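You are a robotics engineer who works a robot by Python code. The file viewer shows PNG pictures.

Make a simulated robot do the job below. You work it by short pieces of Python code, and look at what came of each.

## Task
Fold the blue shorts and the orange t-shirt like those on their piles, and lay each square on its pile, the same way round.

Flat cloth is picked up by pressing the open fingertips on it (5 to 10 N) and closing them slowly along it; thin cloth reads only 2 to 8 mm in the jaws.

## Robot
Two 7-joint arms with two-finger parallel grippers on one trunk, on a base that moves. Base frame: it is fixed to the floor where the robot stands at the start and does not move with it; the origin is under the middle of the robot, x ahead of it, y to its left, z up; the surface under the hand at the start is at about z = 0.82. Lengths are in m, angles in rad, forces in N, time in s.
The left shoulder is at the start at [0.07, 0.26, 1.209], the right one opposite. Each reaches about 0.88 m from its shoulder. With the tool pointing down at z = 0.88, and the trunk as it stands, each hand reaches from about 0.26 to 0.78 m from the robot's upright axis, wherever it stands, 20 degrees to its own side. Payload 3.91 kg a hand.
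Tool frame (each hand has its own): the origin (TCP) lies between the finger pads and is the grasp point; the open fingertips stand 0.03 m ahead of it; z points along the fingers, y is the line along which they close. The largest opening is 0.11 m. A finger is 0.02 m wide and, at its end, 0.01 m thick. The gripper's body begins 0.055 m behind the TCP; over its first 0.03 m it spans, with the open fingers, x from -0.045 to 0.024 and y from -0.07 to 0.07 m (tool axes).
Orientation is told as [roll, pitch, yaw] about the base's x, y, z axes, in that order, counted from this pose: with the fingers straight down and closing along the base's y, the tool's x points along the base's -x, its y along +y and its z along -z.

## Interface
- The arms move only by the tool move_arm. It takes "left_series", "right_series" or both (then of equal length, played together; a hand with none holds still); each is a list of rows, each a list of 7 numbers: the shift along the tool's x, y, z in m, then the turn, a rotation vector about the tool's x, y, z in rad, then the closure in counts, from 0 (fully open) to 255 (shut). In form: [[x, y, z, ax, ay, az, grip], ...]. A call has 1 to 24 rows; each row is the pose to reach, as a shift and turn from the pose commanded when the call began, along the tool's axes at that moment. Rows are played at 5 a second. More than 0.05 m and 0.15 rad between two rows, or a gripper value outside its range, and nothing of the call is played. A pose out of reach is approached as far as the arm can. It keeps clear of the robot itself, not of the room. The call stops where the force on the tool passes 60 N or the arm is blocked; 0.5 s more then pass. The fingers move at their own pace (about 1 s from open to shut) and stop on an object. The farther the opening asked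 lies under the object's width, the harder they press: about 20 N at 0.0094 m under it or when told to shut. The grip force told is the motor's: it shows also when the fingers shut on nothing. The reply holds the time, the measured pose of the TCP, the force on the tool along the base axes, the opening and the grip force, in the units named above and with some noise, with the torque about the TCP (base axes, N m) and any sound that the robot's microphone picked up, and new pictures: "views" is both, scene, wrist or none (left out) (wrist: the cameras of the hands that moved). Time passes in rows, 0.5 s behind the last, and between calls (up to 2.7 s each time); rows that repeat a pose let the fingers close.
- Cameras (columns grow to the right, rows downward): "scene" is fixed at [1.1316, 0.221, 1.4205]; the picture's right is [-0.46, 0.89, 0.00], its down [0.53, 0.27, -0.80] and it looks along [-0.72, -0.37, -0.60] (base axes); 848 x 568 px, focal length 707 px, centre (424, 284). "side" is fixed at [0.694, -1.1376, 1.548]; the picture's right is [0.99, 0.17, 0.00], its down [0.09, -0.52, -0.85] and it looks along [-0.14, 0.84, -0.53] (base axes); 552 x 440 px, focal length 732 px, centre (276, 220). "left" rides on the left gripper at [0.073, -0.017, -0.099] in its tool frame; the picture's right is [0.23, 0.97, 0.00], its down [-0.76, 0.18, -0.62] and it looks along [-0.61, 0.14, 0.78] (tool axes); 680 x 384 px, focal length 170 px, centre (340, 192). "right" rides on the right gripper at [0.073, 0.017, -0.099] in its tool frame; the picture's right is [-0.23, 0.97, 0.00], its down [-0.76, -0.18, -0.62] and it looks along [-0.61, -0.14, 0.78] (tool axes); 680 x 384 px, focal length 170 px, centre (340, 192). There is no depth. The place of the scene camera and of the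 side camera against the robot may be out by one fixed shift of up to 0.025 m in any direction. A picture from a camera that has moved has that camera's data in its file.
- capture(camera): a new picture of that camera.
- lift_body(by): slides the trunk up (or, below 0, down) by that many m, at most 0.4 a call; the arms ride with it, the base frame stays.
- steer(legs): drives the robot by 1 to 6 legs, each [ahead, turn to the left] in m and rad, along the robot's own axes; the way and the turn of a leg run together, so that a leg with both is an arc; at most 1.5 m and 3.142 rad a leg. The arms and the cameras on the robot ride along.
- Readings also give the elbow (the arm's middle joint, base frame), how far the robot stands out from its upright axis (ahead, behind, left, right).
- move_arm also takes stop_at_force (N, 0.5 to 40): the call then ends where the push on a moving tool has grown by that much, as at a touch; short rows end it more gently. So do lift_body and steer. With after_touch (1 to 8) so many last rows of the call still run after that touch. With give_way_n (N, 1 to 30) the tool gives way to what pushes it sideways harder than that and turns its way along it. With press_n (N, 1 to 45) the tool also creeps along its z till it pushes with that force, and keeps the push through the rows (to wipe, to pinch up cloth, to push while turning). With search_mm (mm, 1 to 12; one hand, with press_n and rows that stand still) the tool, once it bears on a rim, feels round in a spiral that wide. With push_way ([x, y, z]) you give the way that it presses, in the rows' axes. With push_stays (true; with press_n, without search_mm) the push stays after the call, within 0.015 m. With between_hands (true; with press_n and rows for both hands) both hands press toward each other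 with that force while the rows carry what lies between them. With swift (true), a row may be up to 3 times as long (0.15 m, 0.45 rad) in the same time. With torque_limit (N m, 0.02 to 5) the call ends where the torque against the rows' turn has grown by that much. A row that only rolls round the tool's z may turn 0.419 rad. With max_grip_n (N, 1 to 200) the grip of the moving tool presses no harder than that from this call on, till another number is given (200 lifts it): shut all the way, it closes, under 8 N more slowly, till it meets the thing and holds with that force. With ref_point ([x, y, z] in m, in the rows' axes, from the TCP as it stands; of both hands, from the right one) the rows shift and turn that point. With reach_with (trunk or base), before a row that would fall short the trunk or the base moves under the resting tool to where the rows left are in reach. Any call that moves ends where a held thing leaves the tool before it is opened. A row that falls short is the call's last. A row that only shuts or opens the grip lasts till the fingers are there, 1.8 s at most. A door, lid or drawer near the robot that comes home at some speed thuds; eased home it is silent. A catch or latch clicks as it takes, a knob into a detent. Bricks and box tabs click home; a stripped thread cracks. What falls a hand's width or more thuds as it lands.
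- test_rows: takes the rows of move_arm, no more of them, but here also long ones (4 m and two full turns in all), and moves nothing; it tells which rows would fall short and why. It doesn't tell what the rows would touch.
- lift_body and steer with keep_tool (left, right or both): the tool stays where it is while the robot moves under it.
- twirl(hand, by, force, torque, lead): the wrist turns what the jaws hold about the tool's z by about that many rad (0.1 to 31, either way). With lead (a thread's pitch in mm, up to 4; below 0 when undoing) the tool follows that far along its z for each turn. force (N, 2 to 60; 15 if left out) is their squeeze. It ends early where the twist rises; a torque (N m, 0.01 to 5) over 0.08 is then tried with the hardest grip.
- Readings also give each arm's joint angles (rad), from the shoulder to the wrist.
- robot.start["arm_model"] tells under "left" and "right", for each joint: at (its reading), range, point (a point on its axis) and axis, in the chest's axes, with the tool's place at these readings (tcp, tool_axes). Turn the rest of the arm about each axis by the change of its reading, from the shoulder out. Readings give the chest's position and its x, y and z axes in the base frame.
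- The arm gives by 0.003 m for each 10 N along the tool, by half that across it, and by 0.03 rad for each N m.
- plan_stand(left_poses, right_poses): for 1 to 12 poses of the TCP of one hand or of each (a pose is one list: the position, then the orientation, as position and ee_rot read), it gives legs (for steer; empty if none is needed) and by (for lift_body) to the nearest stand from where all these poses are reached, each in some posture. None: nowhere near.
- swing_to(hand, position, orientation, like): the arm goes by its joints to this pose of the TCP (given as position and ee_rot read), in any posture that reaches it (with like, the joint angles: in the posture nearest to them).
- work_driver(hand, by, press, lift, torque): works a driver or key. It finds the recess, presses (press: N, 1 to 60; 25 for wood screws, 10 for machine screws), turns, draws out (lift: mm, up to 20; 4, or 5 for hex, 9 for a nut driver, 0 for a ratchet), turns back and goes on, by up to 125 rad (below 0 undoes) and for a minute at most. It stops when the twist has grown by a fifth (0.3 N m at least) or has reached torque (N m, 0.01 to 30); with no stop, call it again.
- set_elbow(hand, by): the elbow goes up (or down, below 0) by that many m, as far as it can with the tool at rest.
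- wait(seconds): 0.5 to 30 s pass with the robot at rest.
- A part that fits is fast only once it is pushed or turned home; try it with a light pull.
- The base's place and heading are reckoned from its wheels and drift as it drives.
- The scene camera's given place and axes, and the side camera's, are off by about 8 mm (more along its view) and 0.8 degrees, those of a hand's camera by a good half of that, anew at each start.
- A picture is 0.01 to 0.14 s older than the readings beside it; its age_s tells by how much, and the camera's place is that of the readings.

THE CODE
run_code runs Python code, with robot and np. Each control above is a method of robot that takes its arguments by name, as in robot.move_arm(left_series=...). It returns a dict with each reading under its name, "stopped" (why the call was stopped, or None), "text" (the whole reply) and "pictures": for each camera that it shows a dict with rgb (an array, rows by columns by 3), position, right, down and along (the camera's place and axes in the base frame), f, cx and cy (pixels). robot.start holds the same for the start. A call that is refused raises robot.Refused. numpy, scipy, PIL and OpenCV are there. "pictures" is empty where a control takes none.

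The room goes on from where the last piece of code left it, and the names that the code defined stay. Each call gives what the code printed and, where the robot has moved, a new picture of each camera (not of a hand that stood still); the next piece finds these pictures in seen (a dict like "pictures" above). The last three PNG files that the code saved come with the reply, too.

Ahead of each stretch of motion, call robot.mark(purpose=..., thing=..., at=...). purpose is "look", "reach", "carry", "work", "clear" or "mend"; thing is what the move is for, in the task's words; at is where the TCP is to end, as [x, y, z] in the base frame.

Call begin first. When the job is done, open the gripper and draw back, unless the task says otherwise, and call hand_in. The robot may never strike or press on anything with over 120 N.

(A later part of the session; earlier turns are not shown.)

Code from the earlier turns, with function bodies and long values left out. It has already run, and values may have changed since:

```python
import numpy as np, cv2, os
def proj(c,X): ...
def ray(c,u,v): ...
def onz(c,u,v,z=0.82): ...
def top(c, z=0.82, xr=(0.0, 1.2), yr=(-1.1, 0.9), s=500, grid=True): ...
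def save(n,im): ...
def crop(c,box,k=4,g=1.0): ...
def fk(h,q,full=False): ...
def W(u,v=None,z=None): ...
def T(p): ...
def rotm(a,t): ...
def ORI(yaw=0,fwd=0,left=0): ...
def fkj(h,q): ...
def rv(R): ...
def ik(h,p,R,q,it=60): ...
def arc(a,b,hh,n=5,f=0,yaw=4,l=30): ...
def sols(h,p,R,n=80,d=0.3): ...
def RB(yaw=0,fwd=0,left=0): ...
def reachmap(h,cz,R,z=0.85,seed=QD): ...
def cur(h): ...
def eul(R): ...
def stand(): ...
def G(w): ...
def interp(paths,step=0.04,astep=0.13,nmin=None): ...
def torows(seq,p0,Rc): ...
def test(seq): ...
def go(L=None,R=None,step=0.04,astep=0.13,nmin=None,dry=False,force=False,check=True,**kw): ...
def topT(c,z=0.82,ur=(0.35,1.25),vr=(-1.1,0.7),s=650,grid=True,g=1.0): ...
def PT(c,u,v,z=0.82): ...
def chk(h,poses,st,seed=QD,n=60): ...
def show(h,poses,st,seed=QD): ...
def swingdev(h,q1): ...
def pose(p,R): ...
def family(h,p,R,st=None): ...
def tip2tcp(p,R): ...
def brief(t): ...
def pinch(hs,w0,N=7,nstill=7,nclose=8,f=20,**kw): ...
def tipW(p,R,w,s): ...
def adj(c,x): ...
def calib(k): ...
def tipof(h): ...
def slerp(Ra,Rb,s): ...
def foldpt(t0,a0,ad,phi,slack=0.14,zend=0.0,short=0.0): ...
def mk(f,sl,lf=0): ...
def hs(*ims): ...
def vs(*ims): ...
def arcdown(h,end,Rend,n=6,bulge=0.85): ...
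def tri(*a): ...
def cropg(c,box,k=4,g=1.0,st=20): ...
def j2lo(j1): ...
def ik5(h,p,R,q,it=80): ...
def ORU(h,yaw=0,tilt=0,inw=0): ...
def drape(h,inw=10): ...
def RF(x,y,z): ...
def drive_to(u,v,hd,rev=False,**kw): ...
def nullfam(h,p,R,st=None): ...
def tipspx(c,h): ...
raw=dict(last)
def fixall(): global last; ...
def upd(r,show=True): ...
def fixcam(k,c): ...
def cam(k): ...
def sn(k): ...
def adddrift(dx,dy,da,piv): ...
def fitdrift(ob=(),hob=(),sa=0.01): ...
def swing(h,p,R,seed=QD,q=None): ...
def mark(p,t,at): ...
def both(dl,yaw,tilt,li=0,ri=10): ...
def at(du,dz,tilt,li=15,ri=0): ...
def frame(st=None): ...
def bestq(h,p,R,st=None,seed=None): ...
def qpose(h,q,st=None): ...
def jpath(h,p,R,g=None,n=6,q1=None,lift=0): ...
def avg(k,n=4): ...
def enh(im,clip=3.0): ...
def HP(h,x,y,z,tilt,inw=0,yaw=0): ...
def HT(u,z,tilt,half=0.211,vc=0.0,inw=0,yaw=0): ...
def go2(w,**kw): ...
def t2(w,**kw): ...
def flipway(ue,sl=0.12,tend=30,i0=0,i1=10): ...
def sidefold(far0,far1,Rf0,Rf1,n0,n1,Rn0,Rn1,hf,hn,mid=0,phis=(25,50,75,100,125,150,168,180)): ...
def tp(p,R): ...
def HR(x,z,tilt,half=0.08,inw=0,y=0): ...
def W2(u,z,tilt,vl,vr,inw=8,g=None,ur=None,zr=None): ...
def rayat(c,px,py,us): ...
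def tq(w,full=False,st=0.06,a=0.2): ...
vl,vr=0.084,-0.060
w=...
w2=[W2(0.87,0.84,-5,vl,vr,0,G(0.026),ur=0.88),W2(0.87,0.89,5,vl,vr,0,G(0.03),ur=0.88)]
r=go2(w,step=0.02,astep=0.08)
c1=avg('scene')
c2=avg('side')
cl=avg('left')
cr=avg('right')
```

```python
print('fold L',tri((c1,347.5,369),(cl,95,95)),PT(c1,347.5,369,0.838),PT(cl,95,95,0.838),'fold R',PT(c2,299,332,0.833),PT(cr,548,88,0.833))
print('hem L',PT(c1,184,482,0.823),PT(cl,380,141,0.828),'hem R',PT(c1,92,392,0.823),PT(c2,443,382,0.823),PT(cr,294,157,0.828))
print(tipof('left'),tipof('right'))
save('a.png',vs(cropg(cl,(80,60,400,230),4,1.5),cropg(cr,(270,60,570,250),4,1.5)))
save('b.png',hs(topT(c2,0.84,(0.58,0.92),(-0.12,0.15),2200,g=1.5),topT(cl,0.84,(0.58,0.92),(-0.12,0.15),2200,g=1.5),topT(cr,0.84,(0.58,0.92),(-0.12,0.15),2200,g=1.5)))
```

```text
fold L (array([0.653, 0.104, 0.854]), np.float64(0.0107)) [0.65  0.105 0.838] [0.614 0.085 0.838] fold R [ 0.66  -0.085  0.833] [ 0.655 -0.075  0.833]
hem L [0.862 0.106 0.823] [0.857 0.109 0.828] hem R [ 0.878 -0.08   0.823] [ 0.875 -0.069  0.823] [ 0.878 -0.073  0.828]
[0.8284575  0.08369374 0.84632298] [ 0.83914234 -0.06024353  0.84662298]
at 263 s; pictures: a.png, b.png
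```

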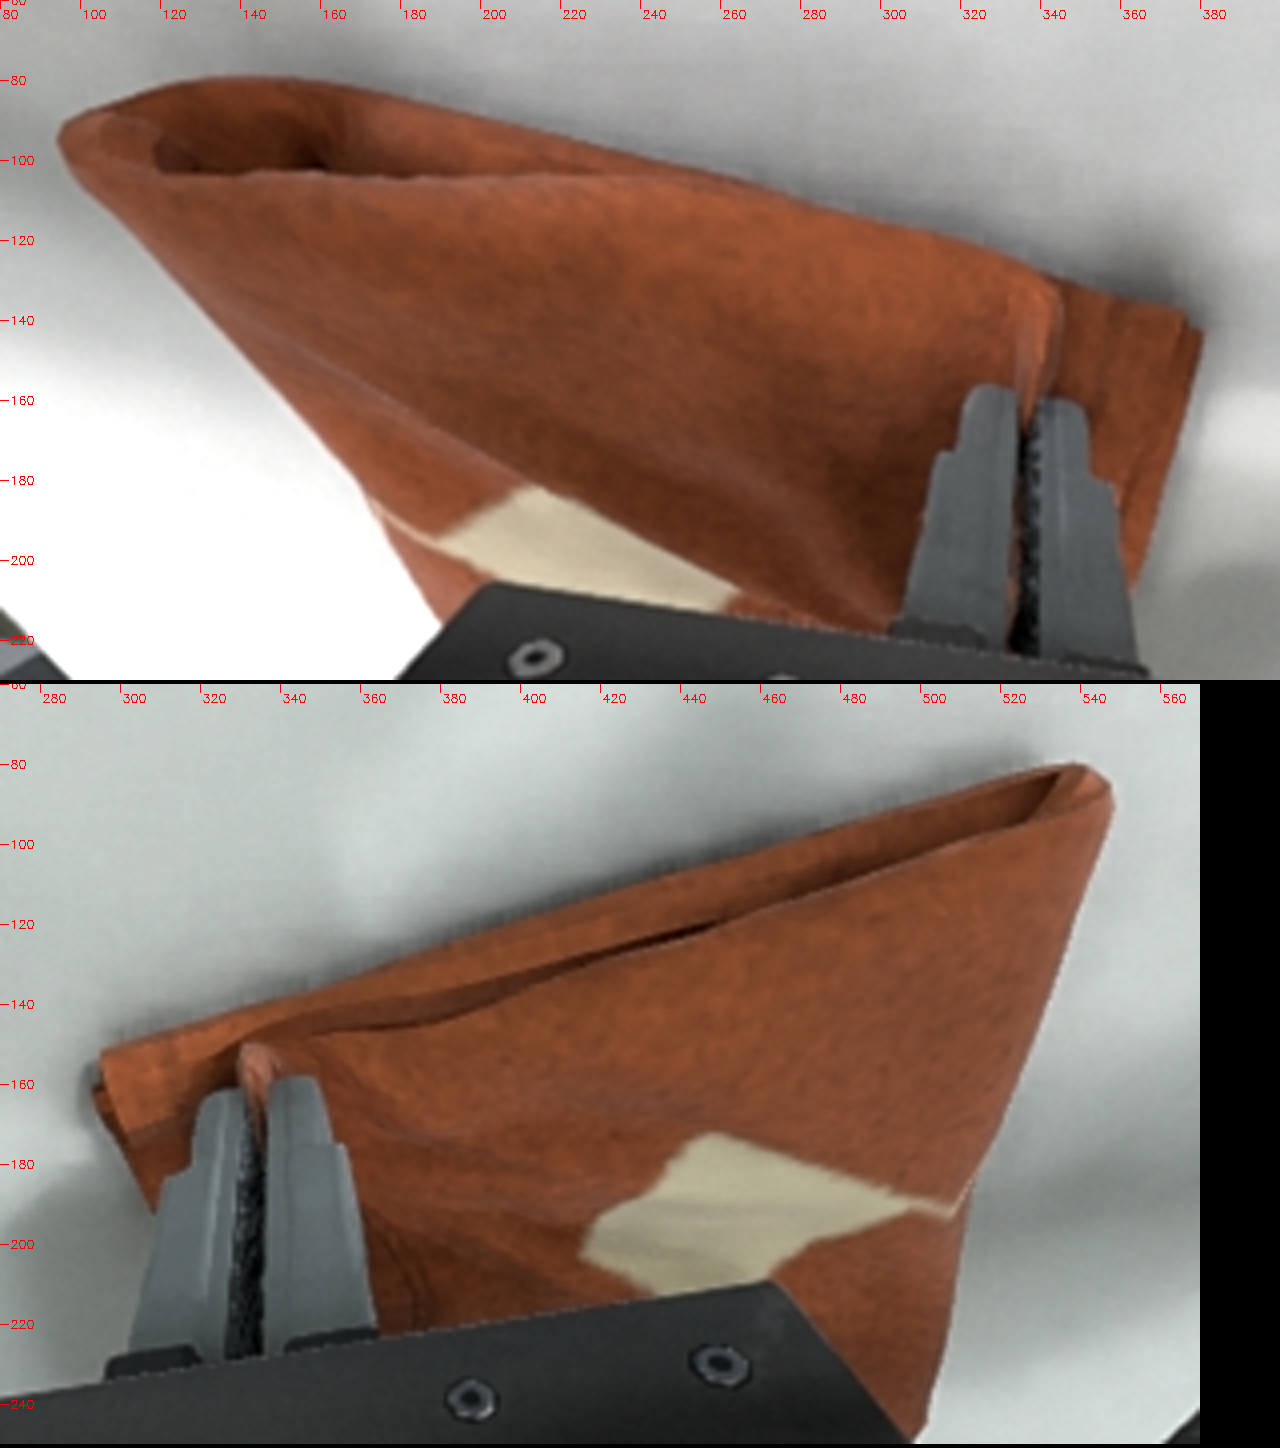

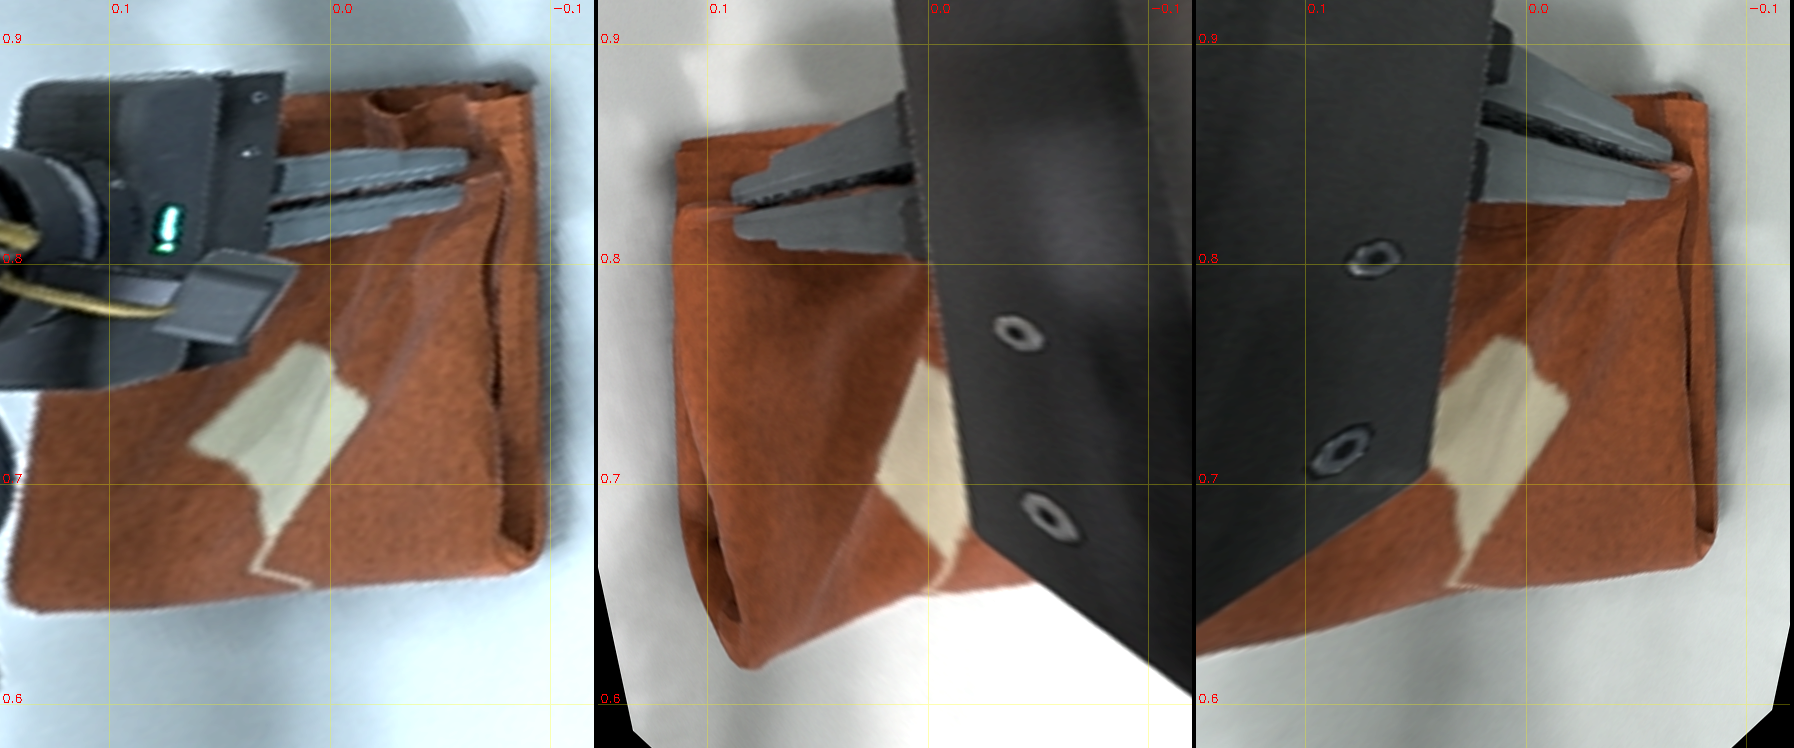

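```python
w=[W2(0.842,0.850,-5,vl,vr,0,255,ur=0.854),W2(0.855,0.846,-4,vl,vr,0,255,ur=0.869)]
w2=[W2(0.868,0.843,-2,vl,vr,0,G(0.026),ur=0.882),W2(0.895,0.840,3,vl,vr,0,G(0.026),ur=0.909),W2(0.885,0.89,12,vl,vr,0,G(0.03),ur=0.895)]
s=tq(w+w2);print(s)
if s=='ok':
    mark('work','orange t-shirt',w[-1][0][0])
    r=go2(w,step=0.008,astep=0.08)
    c1=avg('scene');c2=avg('side');cl=avg('left');cr=avg('right')
    save('a.png',hs(cropg(c1,(50,260,400,520),3,1.3),cropg(c2,(260,210,500,400),3,1.6)))
    save('b.png',hs(topT(c2,0.835,(0.6,0.94),(-0.12,0.15),2200,g=1.5),topT(cl,0.835,(0.6,0.94),(-0.12,0.15),2200,g=1.5),topT(cr,0.835,(0.6,0.94),(-0.12,0.15),2200,g=1.5)))
```

```text
ok
t=263.8 stop=None
 left uvz=[0.857 0.084 0.875] w=0.0033 gf=16.0 F=[-0.6 -0.5  0.8] q=[ 0.56 -0.21 -0.26  0.99  0.   -1.65 -1.24] el=[0.58 0.19 1.09]
 right uvz=[ 0.871 -0.06   0.875] w=0.0039 gf=19.7 F=[-0.7 -0.2  1.1] q=[ 0.62 -0.23 -0.28  0.88  0.17 -1.6  -1.38] el=[ 0.59 -0.15  1.11]
at 264 s; pictures: scene, right, left, side, a.png, b.png
```

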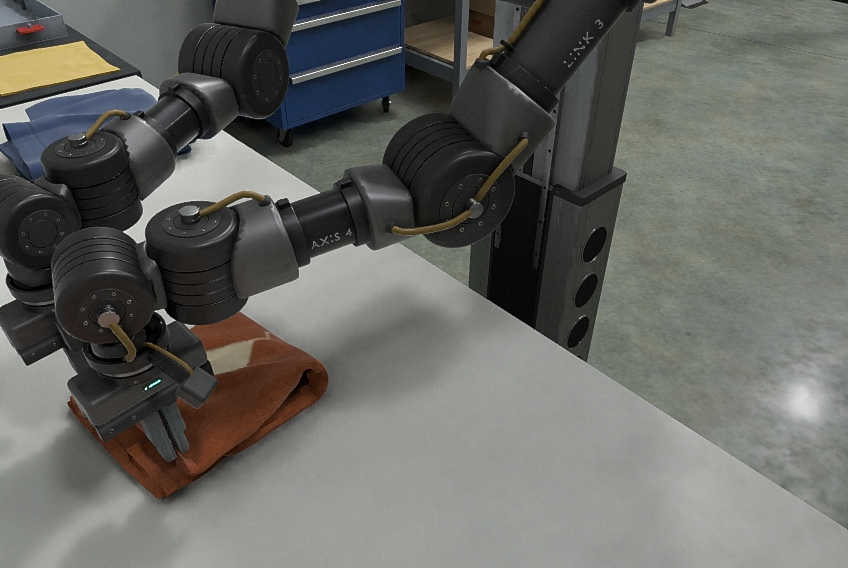

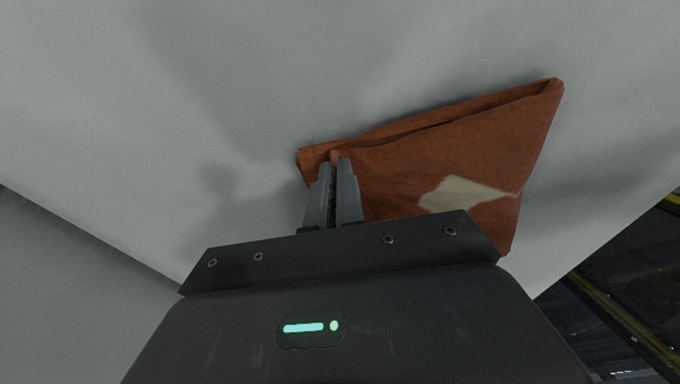

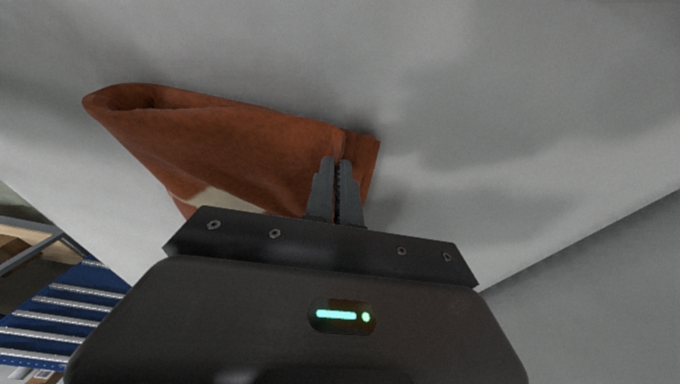

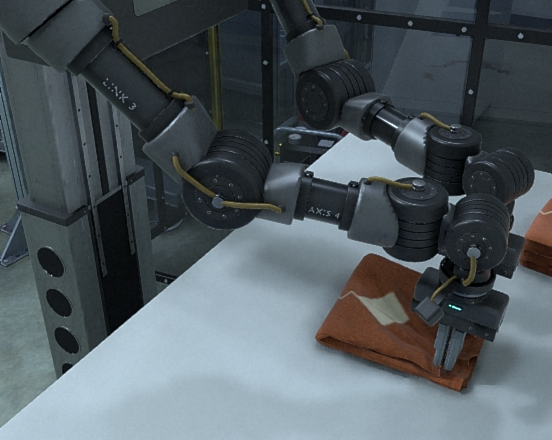

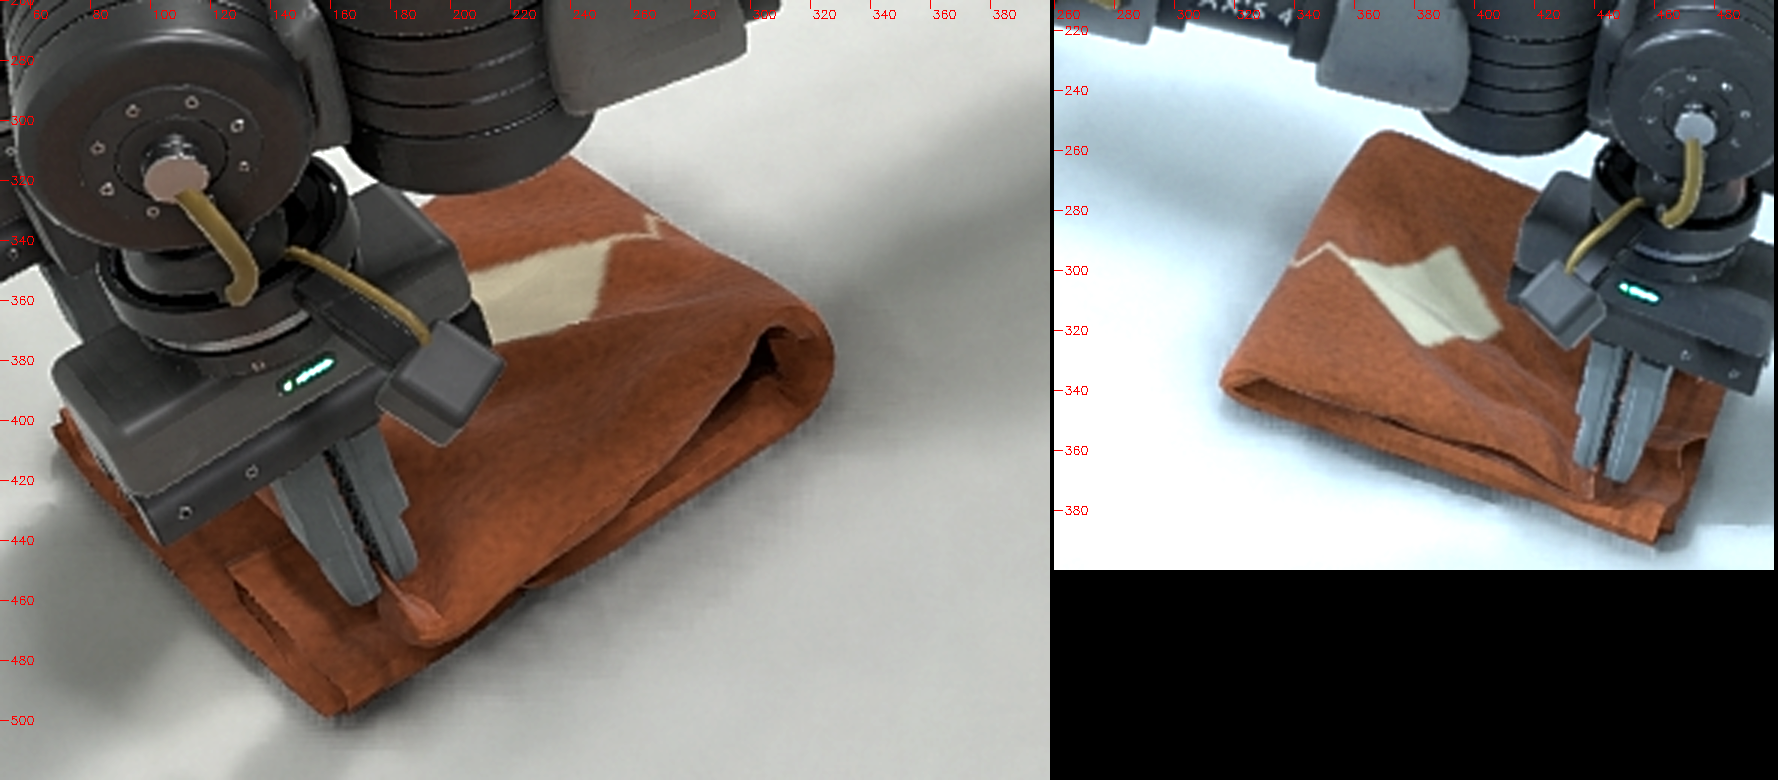

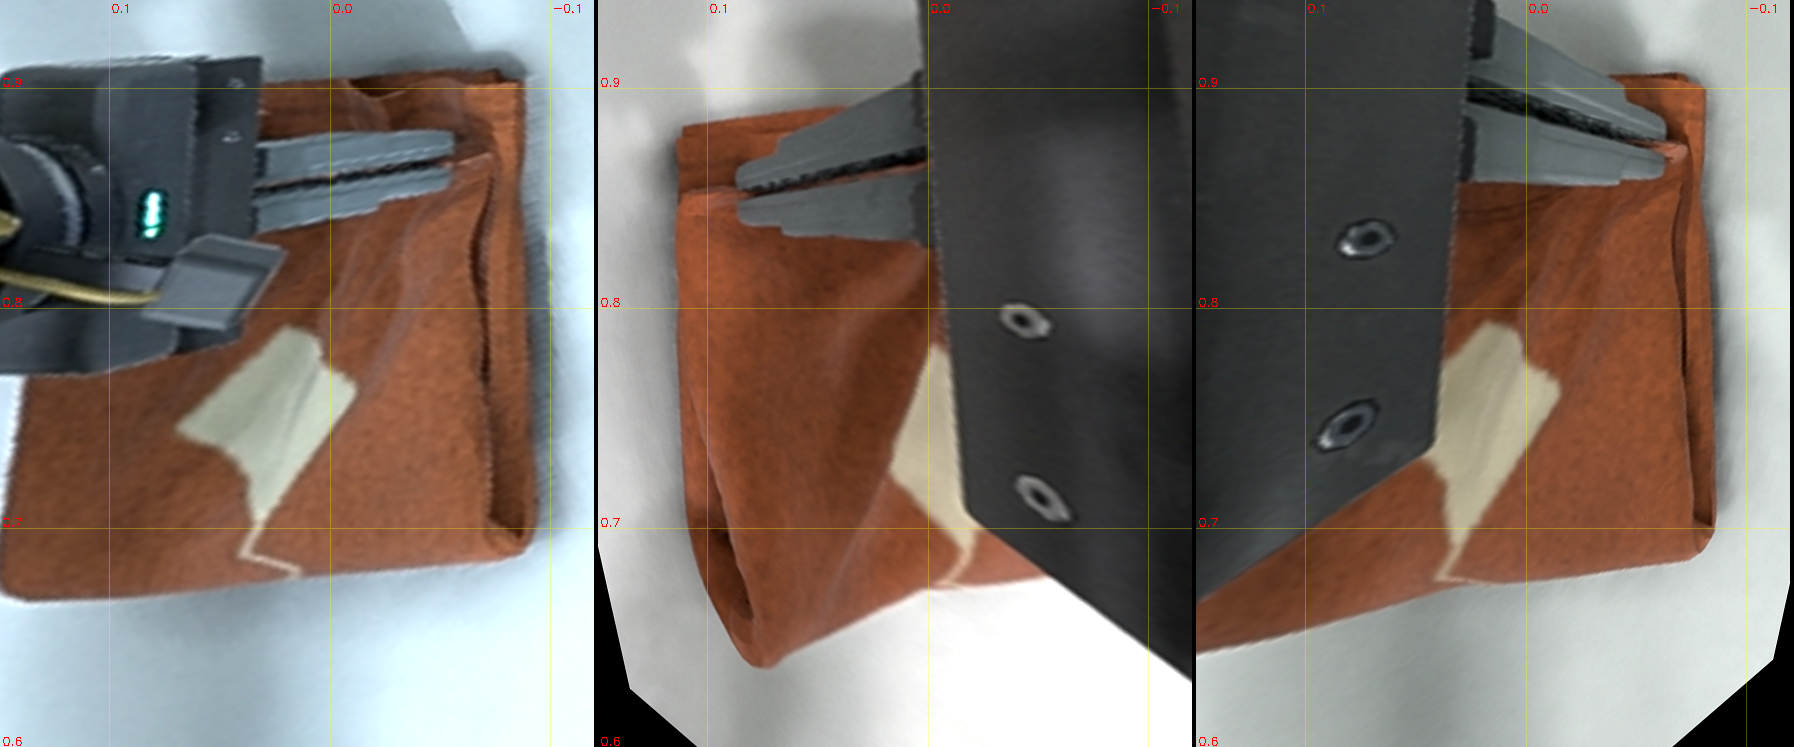

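```python
print({k:v for k,v in raw.items() if 'stands' in k or 'out' in k})
print('fold L',PT(c1,328,379,0.84),PT(cl,82,100,0.86),tri((c1,305,358),(c2,368,253.5)),'fold R',PT(c2,315.5,338,0.833),PT(cr,563,85,0.835))
def tq(w,full=False,st=0.06,a=0.2):
    seq=interp({'left':[x[0] for x in w],'right':[x[1] for x in w]},st,a)
    t=test(seq); return t['text'] if full else (len(seq['left']),brief(t))
rel=[W2(0.895,0.840,3,vl,vr,0,G(0.026),ur=0.909),W2(0.86,0.90,15,vl,vr,0,G(0.04),ur=0.87)]
for tl in (40,50,60):
    w=rel+[W2(0.72,0.91,tl-8,vl,vr,0),W2(0.655,0.87,tl,0.088,-0.058,0,ur=0.665),W2(0.685,0.845,tl,0.088,-0.058,0,ur=0.70),W2(0.70,0.95,tl,0.088,-0.058,0,ur=0.71),W2(0.78,1.13,55,0.088,-0.058,0)]
    print(tl,tq(w))
```

```text
{'stands out': [0.65, 0.28, 0.33, 0.33], "left joints allow a turn about the tool's z of": [4.189, -0.873], "right joints allow a turn about the tool's z of": [0.349, -2.967]}
fold L [0.678 0.104 0.84 ] [0.676 0.096 0.86 ] (array([0.693, 0.09 , 0.876]), np.float64(0.0028)) fold R [ 0.687 -0.084  0.833] [ 0.689 -0.078  0.835]
40 (15, "left : row 12, 13, 14, 15 (row 12: the arm would meet the robot's body; short by 0.016 m and 0.017 rad | right : row 12, 13, 14, 15 (row 12: the arm would meet the robot's body; short by 0.009 m and 0.017 rad")
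50 (15, "left : row 14, 15 (row 14: the arm would meet the robot's body; short by 0.049 m and 0.017 rad | right : row 14, 15 (row 14: the arm would meet the robot's body; short by 0.048 m and 0.017 rad")
60 (16, "left : row 15, 16 (row 15: the arm would meet the robot's body; short by 0.025 m and 0.017 rad | right : row 15, 16 (row 15: the arm would meet the robot's body; short by 0.024 m and 0.017 rad")
at 264 s; pictures: scene, side
```

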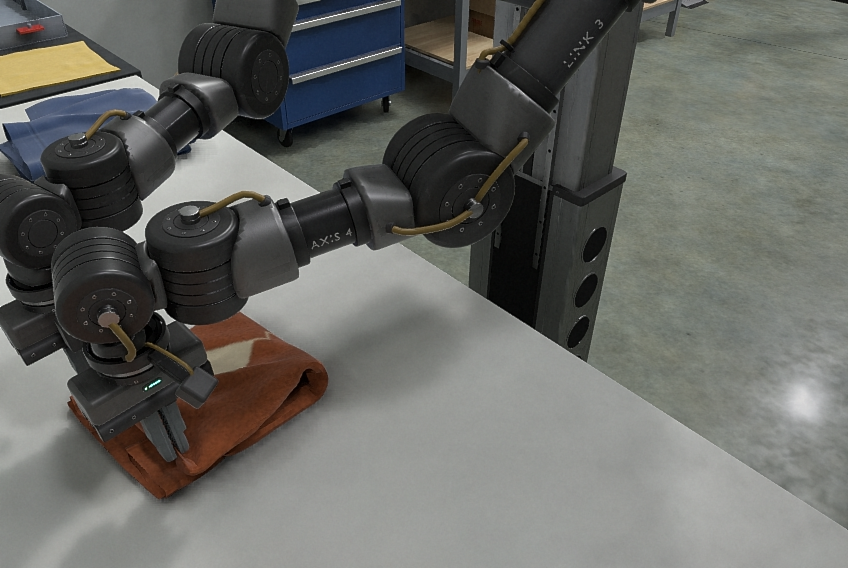

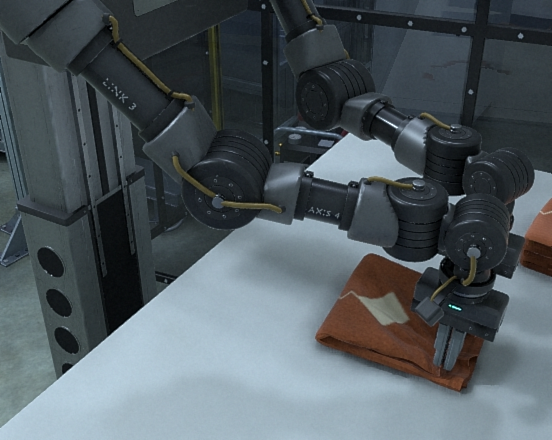

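```python
rel=[W2(0.866,0.844,-3,vl,vr,0,G(0.024),ur=0.880),W2(0.897,0.840,2,vl,vr,0,G(0.026),ur=0.911),W2(0.895,0.885,10,vl,vr,0,G(0.03),ur=0.905)]
pre=[W2(0.75,0.93,40,0.086,-0.058,0,G(0.05),ur=0.76),W2(0.665,0.91,52,0.086,-0.058,0,G(0.06),ur=0.675),W2(0.642,0.872,55,0.086,-0.058,0,G(0.06),ur=0.655,zr=0.868)]
print(tq(rel+pre))
mark('clear','orange t-shirt',rel[-1][0][0])
r=go2(rel,step=[0.01,0.009,0.03],nmin=[4,3,2])
if r is not None and not r['stopped']:
    mark('reach','orange t-shirt',pre[-1][0][0])
    r=go2(pre,step=0.04,astep=0.13)
c1=avg('scene');c2=avg('side');cl=avg('left');cr=avg('right')
save('a.png',hs(cropg(c1,(50,260,400,520),3,1.3),cropg(c2,(260,210,520,400),3,1.6)))
save('b.png',hs(topT(c1,0.838,(0.6,0.96),(-0.12,0.15),2200,g=1.4),topT(c2,0.838,(0.6,0.96),(-0.12,0.15),2200,g=1.5)))
```

```text
(9, 'ok')
t=266.2 stop=None
 left uvz=[0.89  0.084 0.915] w=0.0303 gf=0.0 F=[-0.4 -0.   0.2] q=[ 0.54 -0.15 -0.38  1.18  0.02 -1.57 -1.18] el=[0.57 0.21 1.08]
 right uvz=[ 0.9   -0.059  0.915] w=0.0300 gf=0.1 F=[ 0.   0.  -0.7] q=[ 0.57 -0.17 -0.39  1.12  0.19 -1.54 -1.34] el=[ 0.58 -0.17  1.09]
t=268.7 stop=None
 left uvz=[0.618 0.086 0.89 ] w=0.0603 gf=0.1 F=[-0.4 -0.1  0.2] q=[ 0.92  0.1  -2.34  1.93 -0.34 -1.9   1.09] el=[0.64 0.29 1.14]
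 right uvz=[ 0.63  -0.058  0.886] w=0.0597 gf=0.0 F=[ 0.1 -0.4 -0.2] q=[ 0.99  0.04 -2.48  1.9  -0.06 -1.85  0.96] el=[ 0.66 -0.25  1.16]
at 269 s; pictures: scene, right, left, side, a.png, b.png
```

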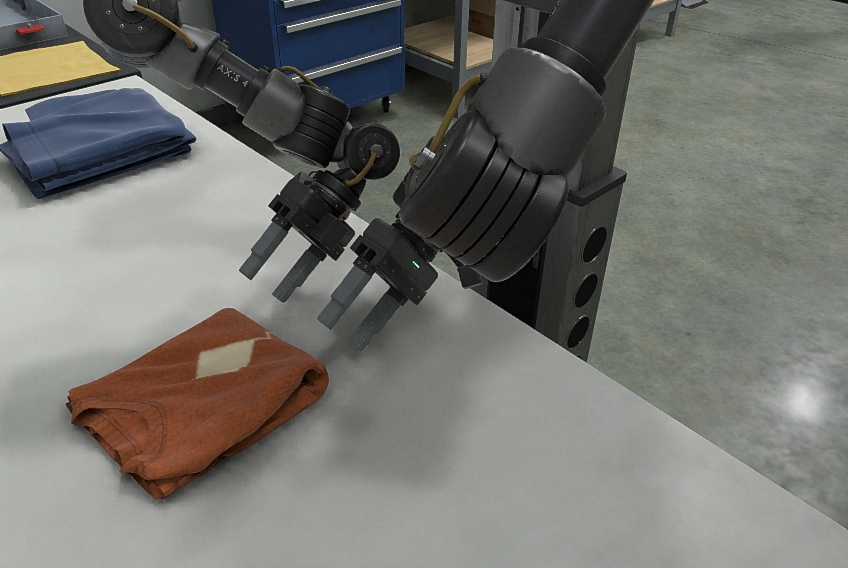

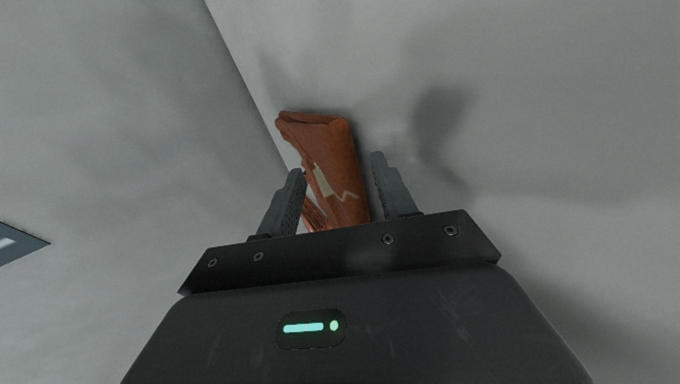

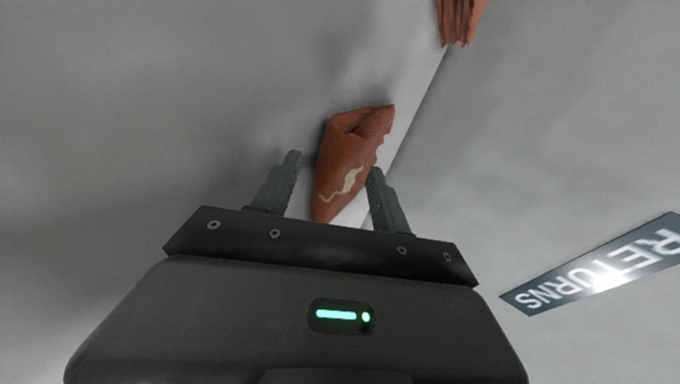

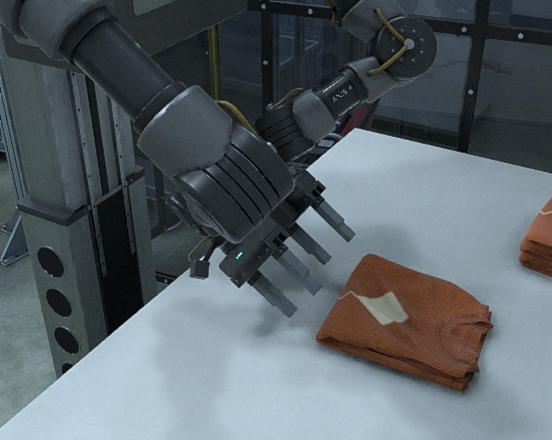

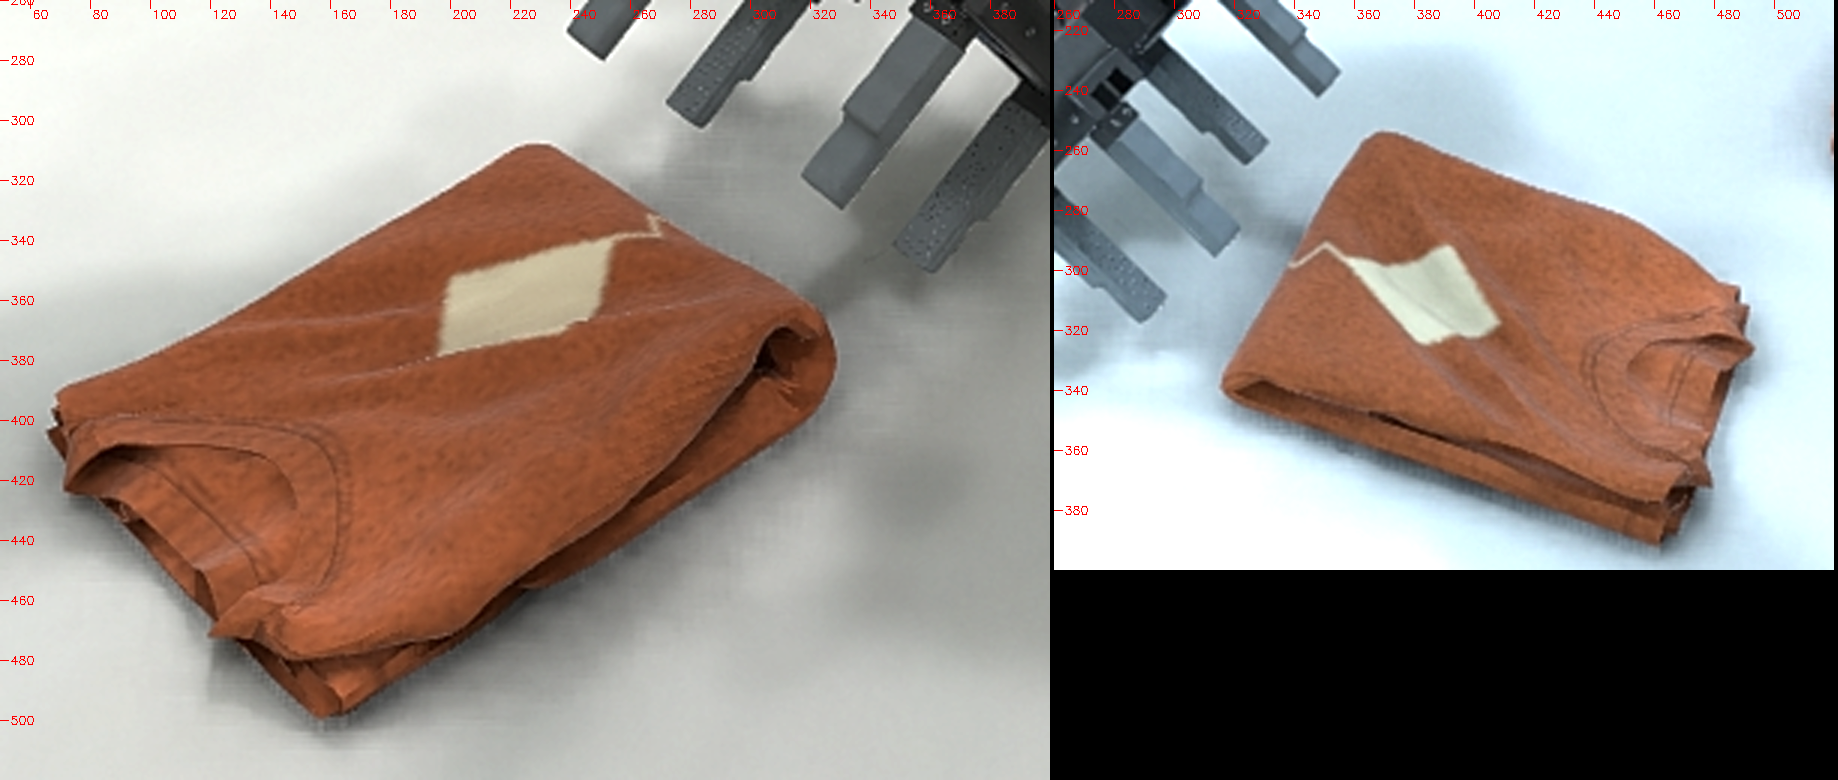

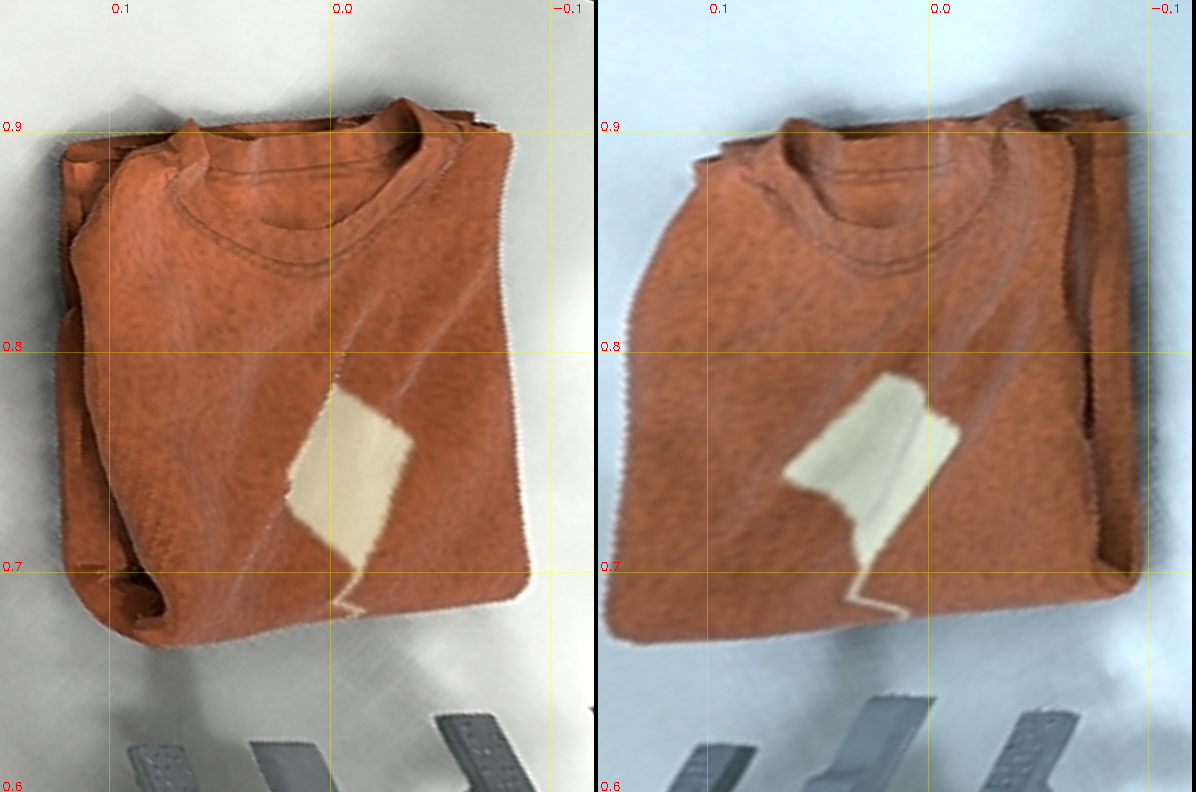

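```python
save('a.png',hs(cropg(cl,(280,90,410,230),6,1.6,10),cropg(cr,(265,95,405,235),6,1.6,10)))
def drawpts(c,pts,box,k=6,g=1.5):
    im=cropg(c,box,k,g,10).copy()
    for p,col in pts:
        uv=proj(c,W(p))[0]; cv2.circle(im,(int((uv[0]-box[0])*k),int((uv[1]-box[1])*k)),3,col,-1)
    return im
def loop(uc,zc,R,v,col): return [((uc+R*np.cos(a),v,zc+R*np.sin(a)),col) for a in np.radians(np.arange(60,280,15))]
pts=loop(0.702,0.845,0.025,0.10,(0,255,0))+loop(0.702,0.834,0.014,-0.075,(0,255,255))+loop(0.70,0.838,0.018,0.015,(255,255,0))
save('b.png',vs(hs(drawpts(cl,pts,(280,90,410,230),5),drawpts(cr,pts,(265,95,405,235),5)),hs(drawpts(c1,pts,(200,290,350,410),5),drawpts(c2,pts,(300,240,420,360),5))))
for tl,uu in ((55,0.82),(55,0.88),(65,0.82),(72,0.80)):
    w=[W2(0.69,0.846,55,0.086,-0.058,0,ur=0.70),W2(0.70,0.90,55,0.086,-0.058,0,ur=0.71),W2((0.70+uu)/2-0.01,1.01,(55+tl)/2,0.086,-0.058,0),W2(uu,1.13,tl,0.086,-0.058,0)]
    print(tl,uu,tq(w,st=0.04,a=0.15))
```

```text
55 0.82 (12, "left : row 10, 11, 12 (row 10: the arm would meet the robot's body; short by 0.019 m and 0.0 rad | right : row 10, 11, 12 (row 10: the arm would meet the robot's body; short by 0.017 m and 0.0 rad")
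55 0.88 (12, 'ok')
65 0.82 (11, 'ok')
72 0.8 (11, 'ok')
at 269 s; pictures: scene, side, a.png, b.png
```

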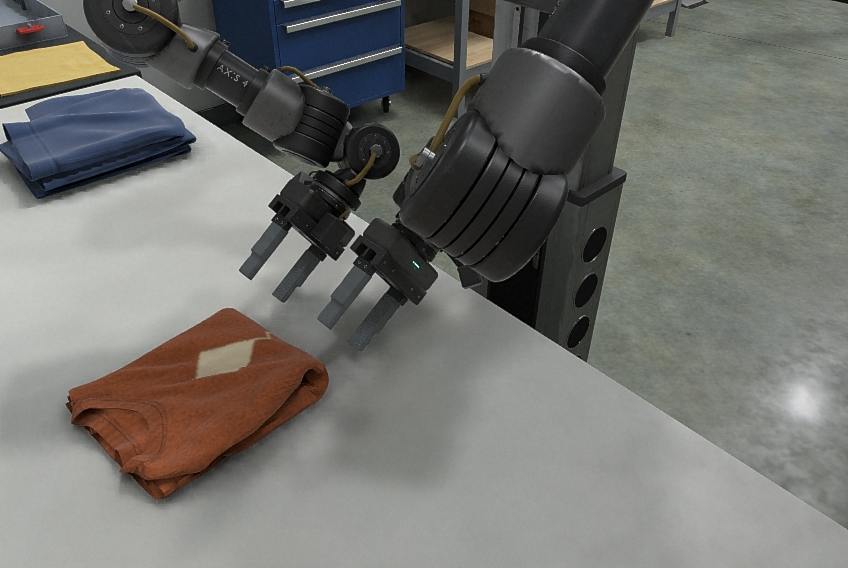

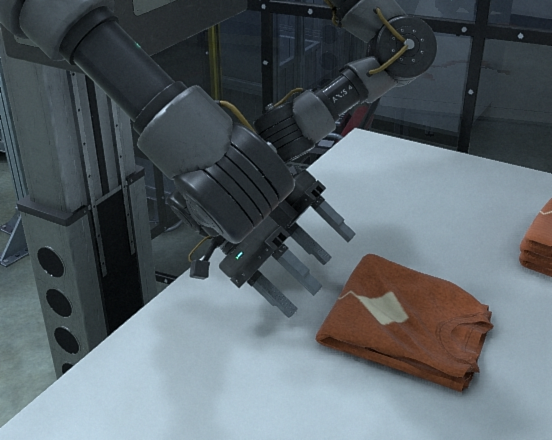

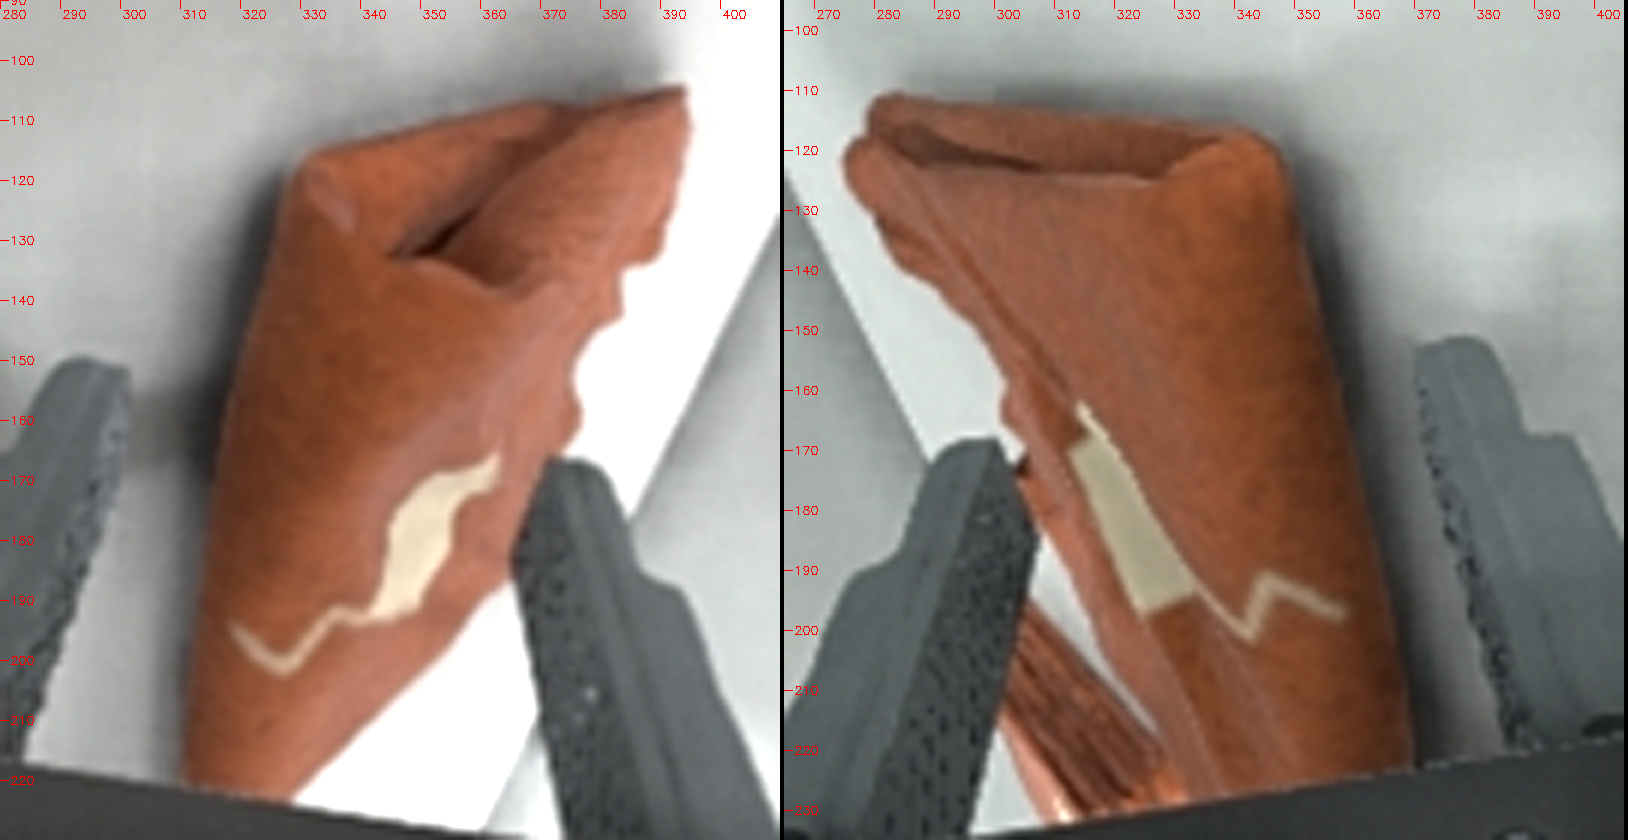

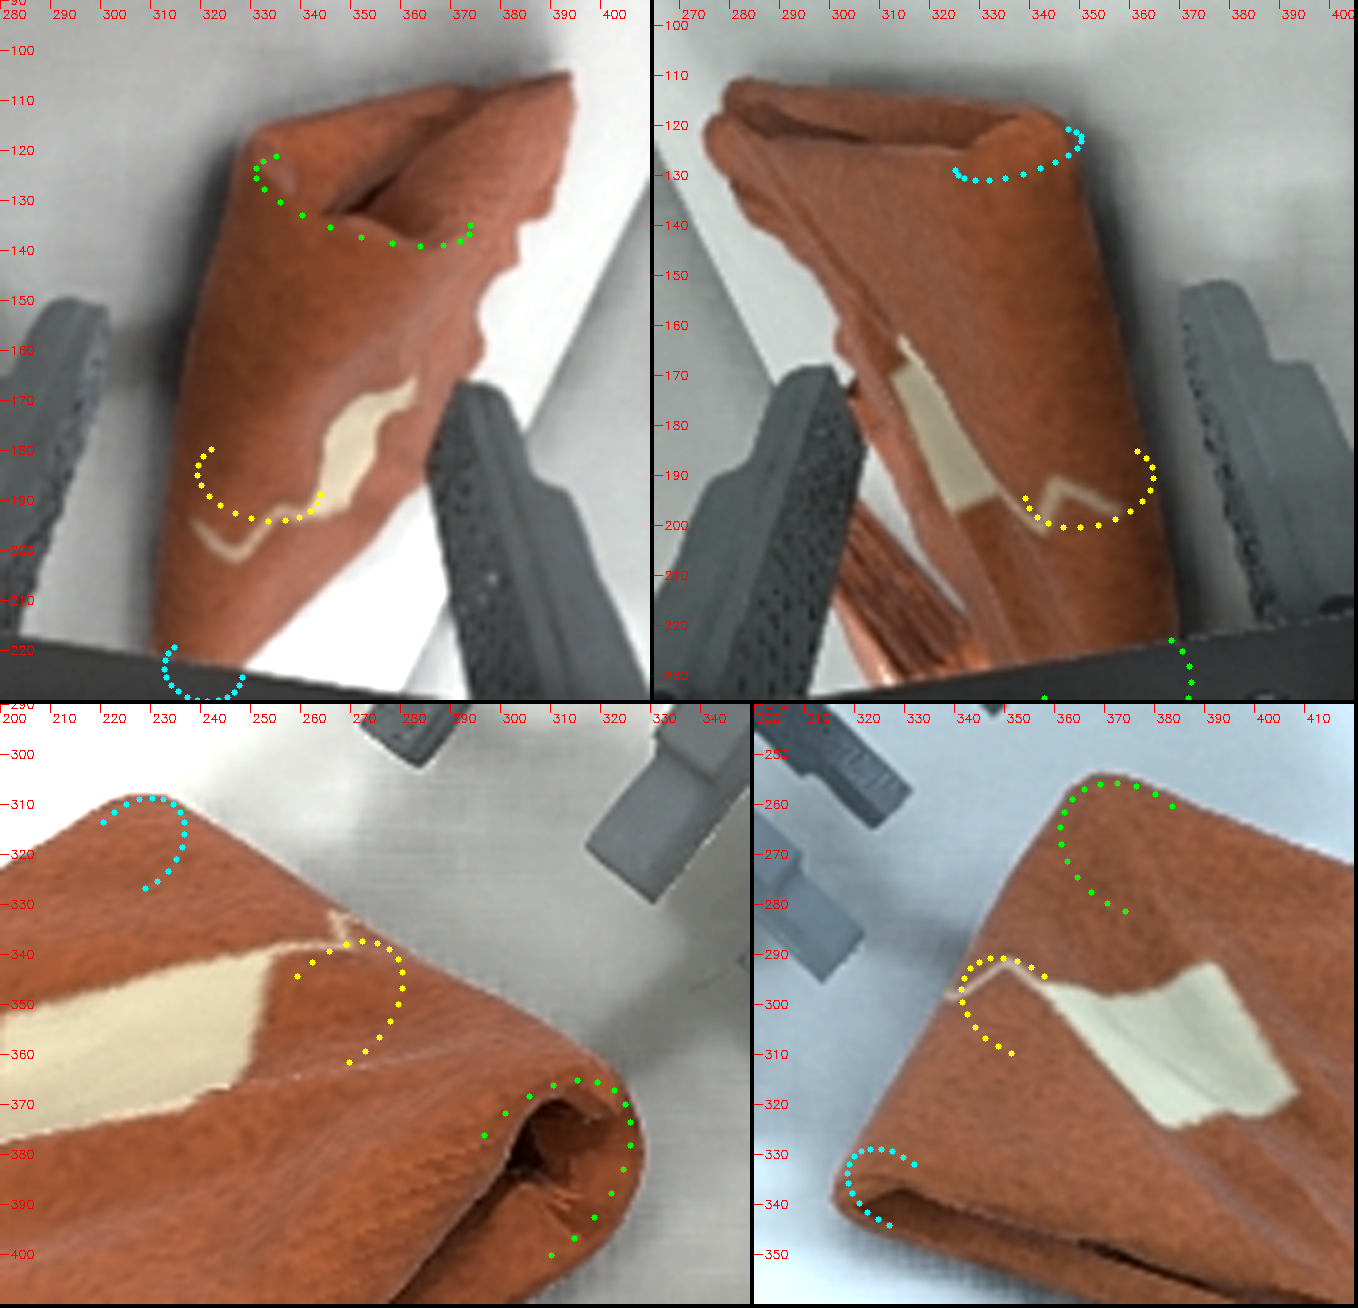

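```python
def W3(l,r,yaw=0,inw=0):
    "l,r = (u,v,z,tilt,grip)"
    return [(*tp(l[:3],ORU('left',yaw,l[3],inw)),l[4]),(*tp(r[:3],ORU('right',yaw,r[3],inw)),r[4])]
vl,vr=0.085,-0.058
app=[W3((0.672,vl,0.860,59,G(0.054)),(0.680,vr,0.852,51,G(0.038)),1.5),W3((0.697,vl,0.854,60,G(0.054)),(0.703,vr,0.8438,50,G(0.038)),1.5)]
cls=[W3((0.696,vl,0.8495,60,255),(0.701,vr,0.839,50,255),1.5)]
up=[W3((0.70,vl,0.90,60,255),(0.707,vr,0.90,56,255),1.5),W3((0.745,vl,1.01,60,255),(0.75,vr,1.01,60,255),1.5),W3((0.83,vl,1.14,64,255),(0.835,vr,1.14,64,255),1.5)]
print(tq(app+cls+up,st=0.04,a=0.15))
mark('reach','orange t-shirt',app[-1][0][0])
r=go2(app,step=[0.014,0.01],nmin=[3,3])
c1=avg('scene');c2=avg('side');cl=avg('left');cr=avg('right')
save('a.png',hs(cropg(cl,(270,90,410,230),6,1.6,10),cropg(cr,(265,95,405,235),6,1.6,10)))
save('b.png',hs(cropg(c1,(200,280,360,420),5,1.4),cropg(c2,(290,230,430,370),5,1.6)))
```

```text
(12, "left : row 11, 12 (row 11: the arm would meet the robot's body; short by 0.01 m and 0.0 rad")
t=270.4 stop=None
 left uvz=[0.67  0.084 0.868] w=0.0543 gf=0.1 F=[-0.6  0.1  0.2] q=[ 0.96  0.06 -2.38  1.75 -0.34 -1.8   1.17] el=[0.65 0.27 1.15]
 right uvz=[ 0.681 -0.059  0.862] w=0.0375 gf=0.1 F=[ 0.  -0.6 -0.5] q=[ 1.01  0.13 -2.35  1.8  -0.14 -1.6   0.89] el=[ 0.66 -0.28  1.17]
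at 270 s; pictures: scene, right, left, side, a.png, b.png
```

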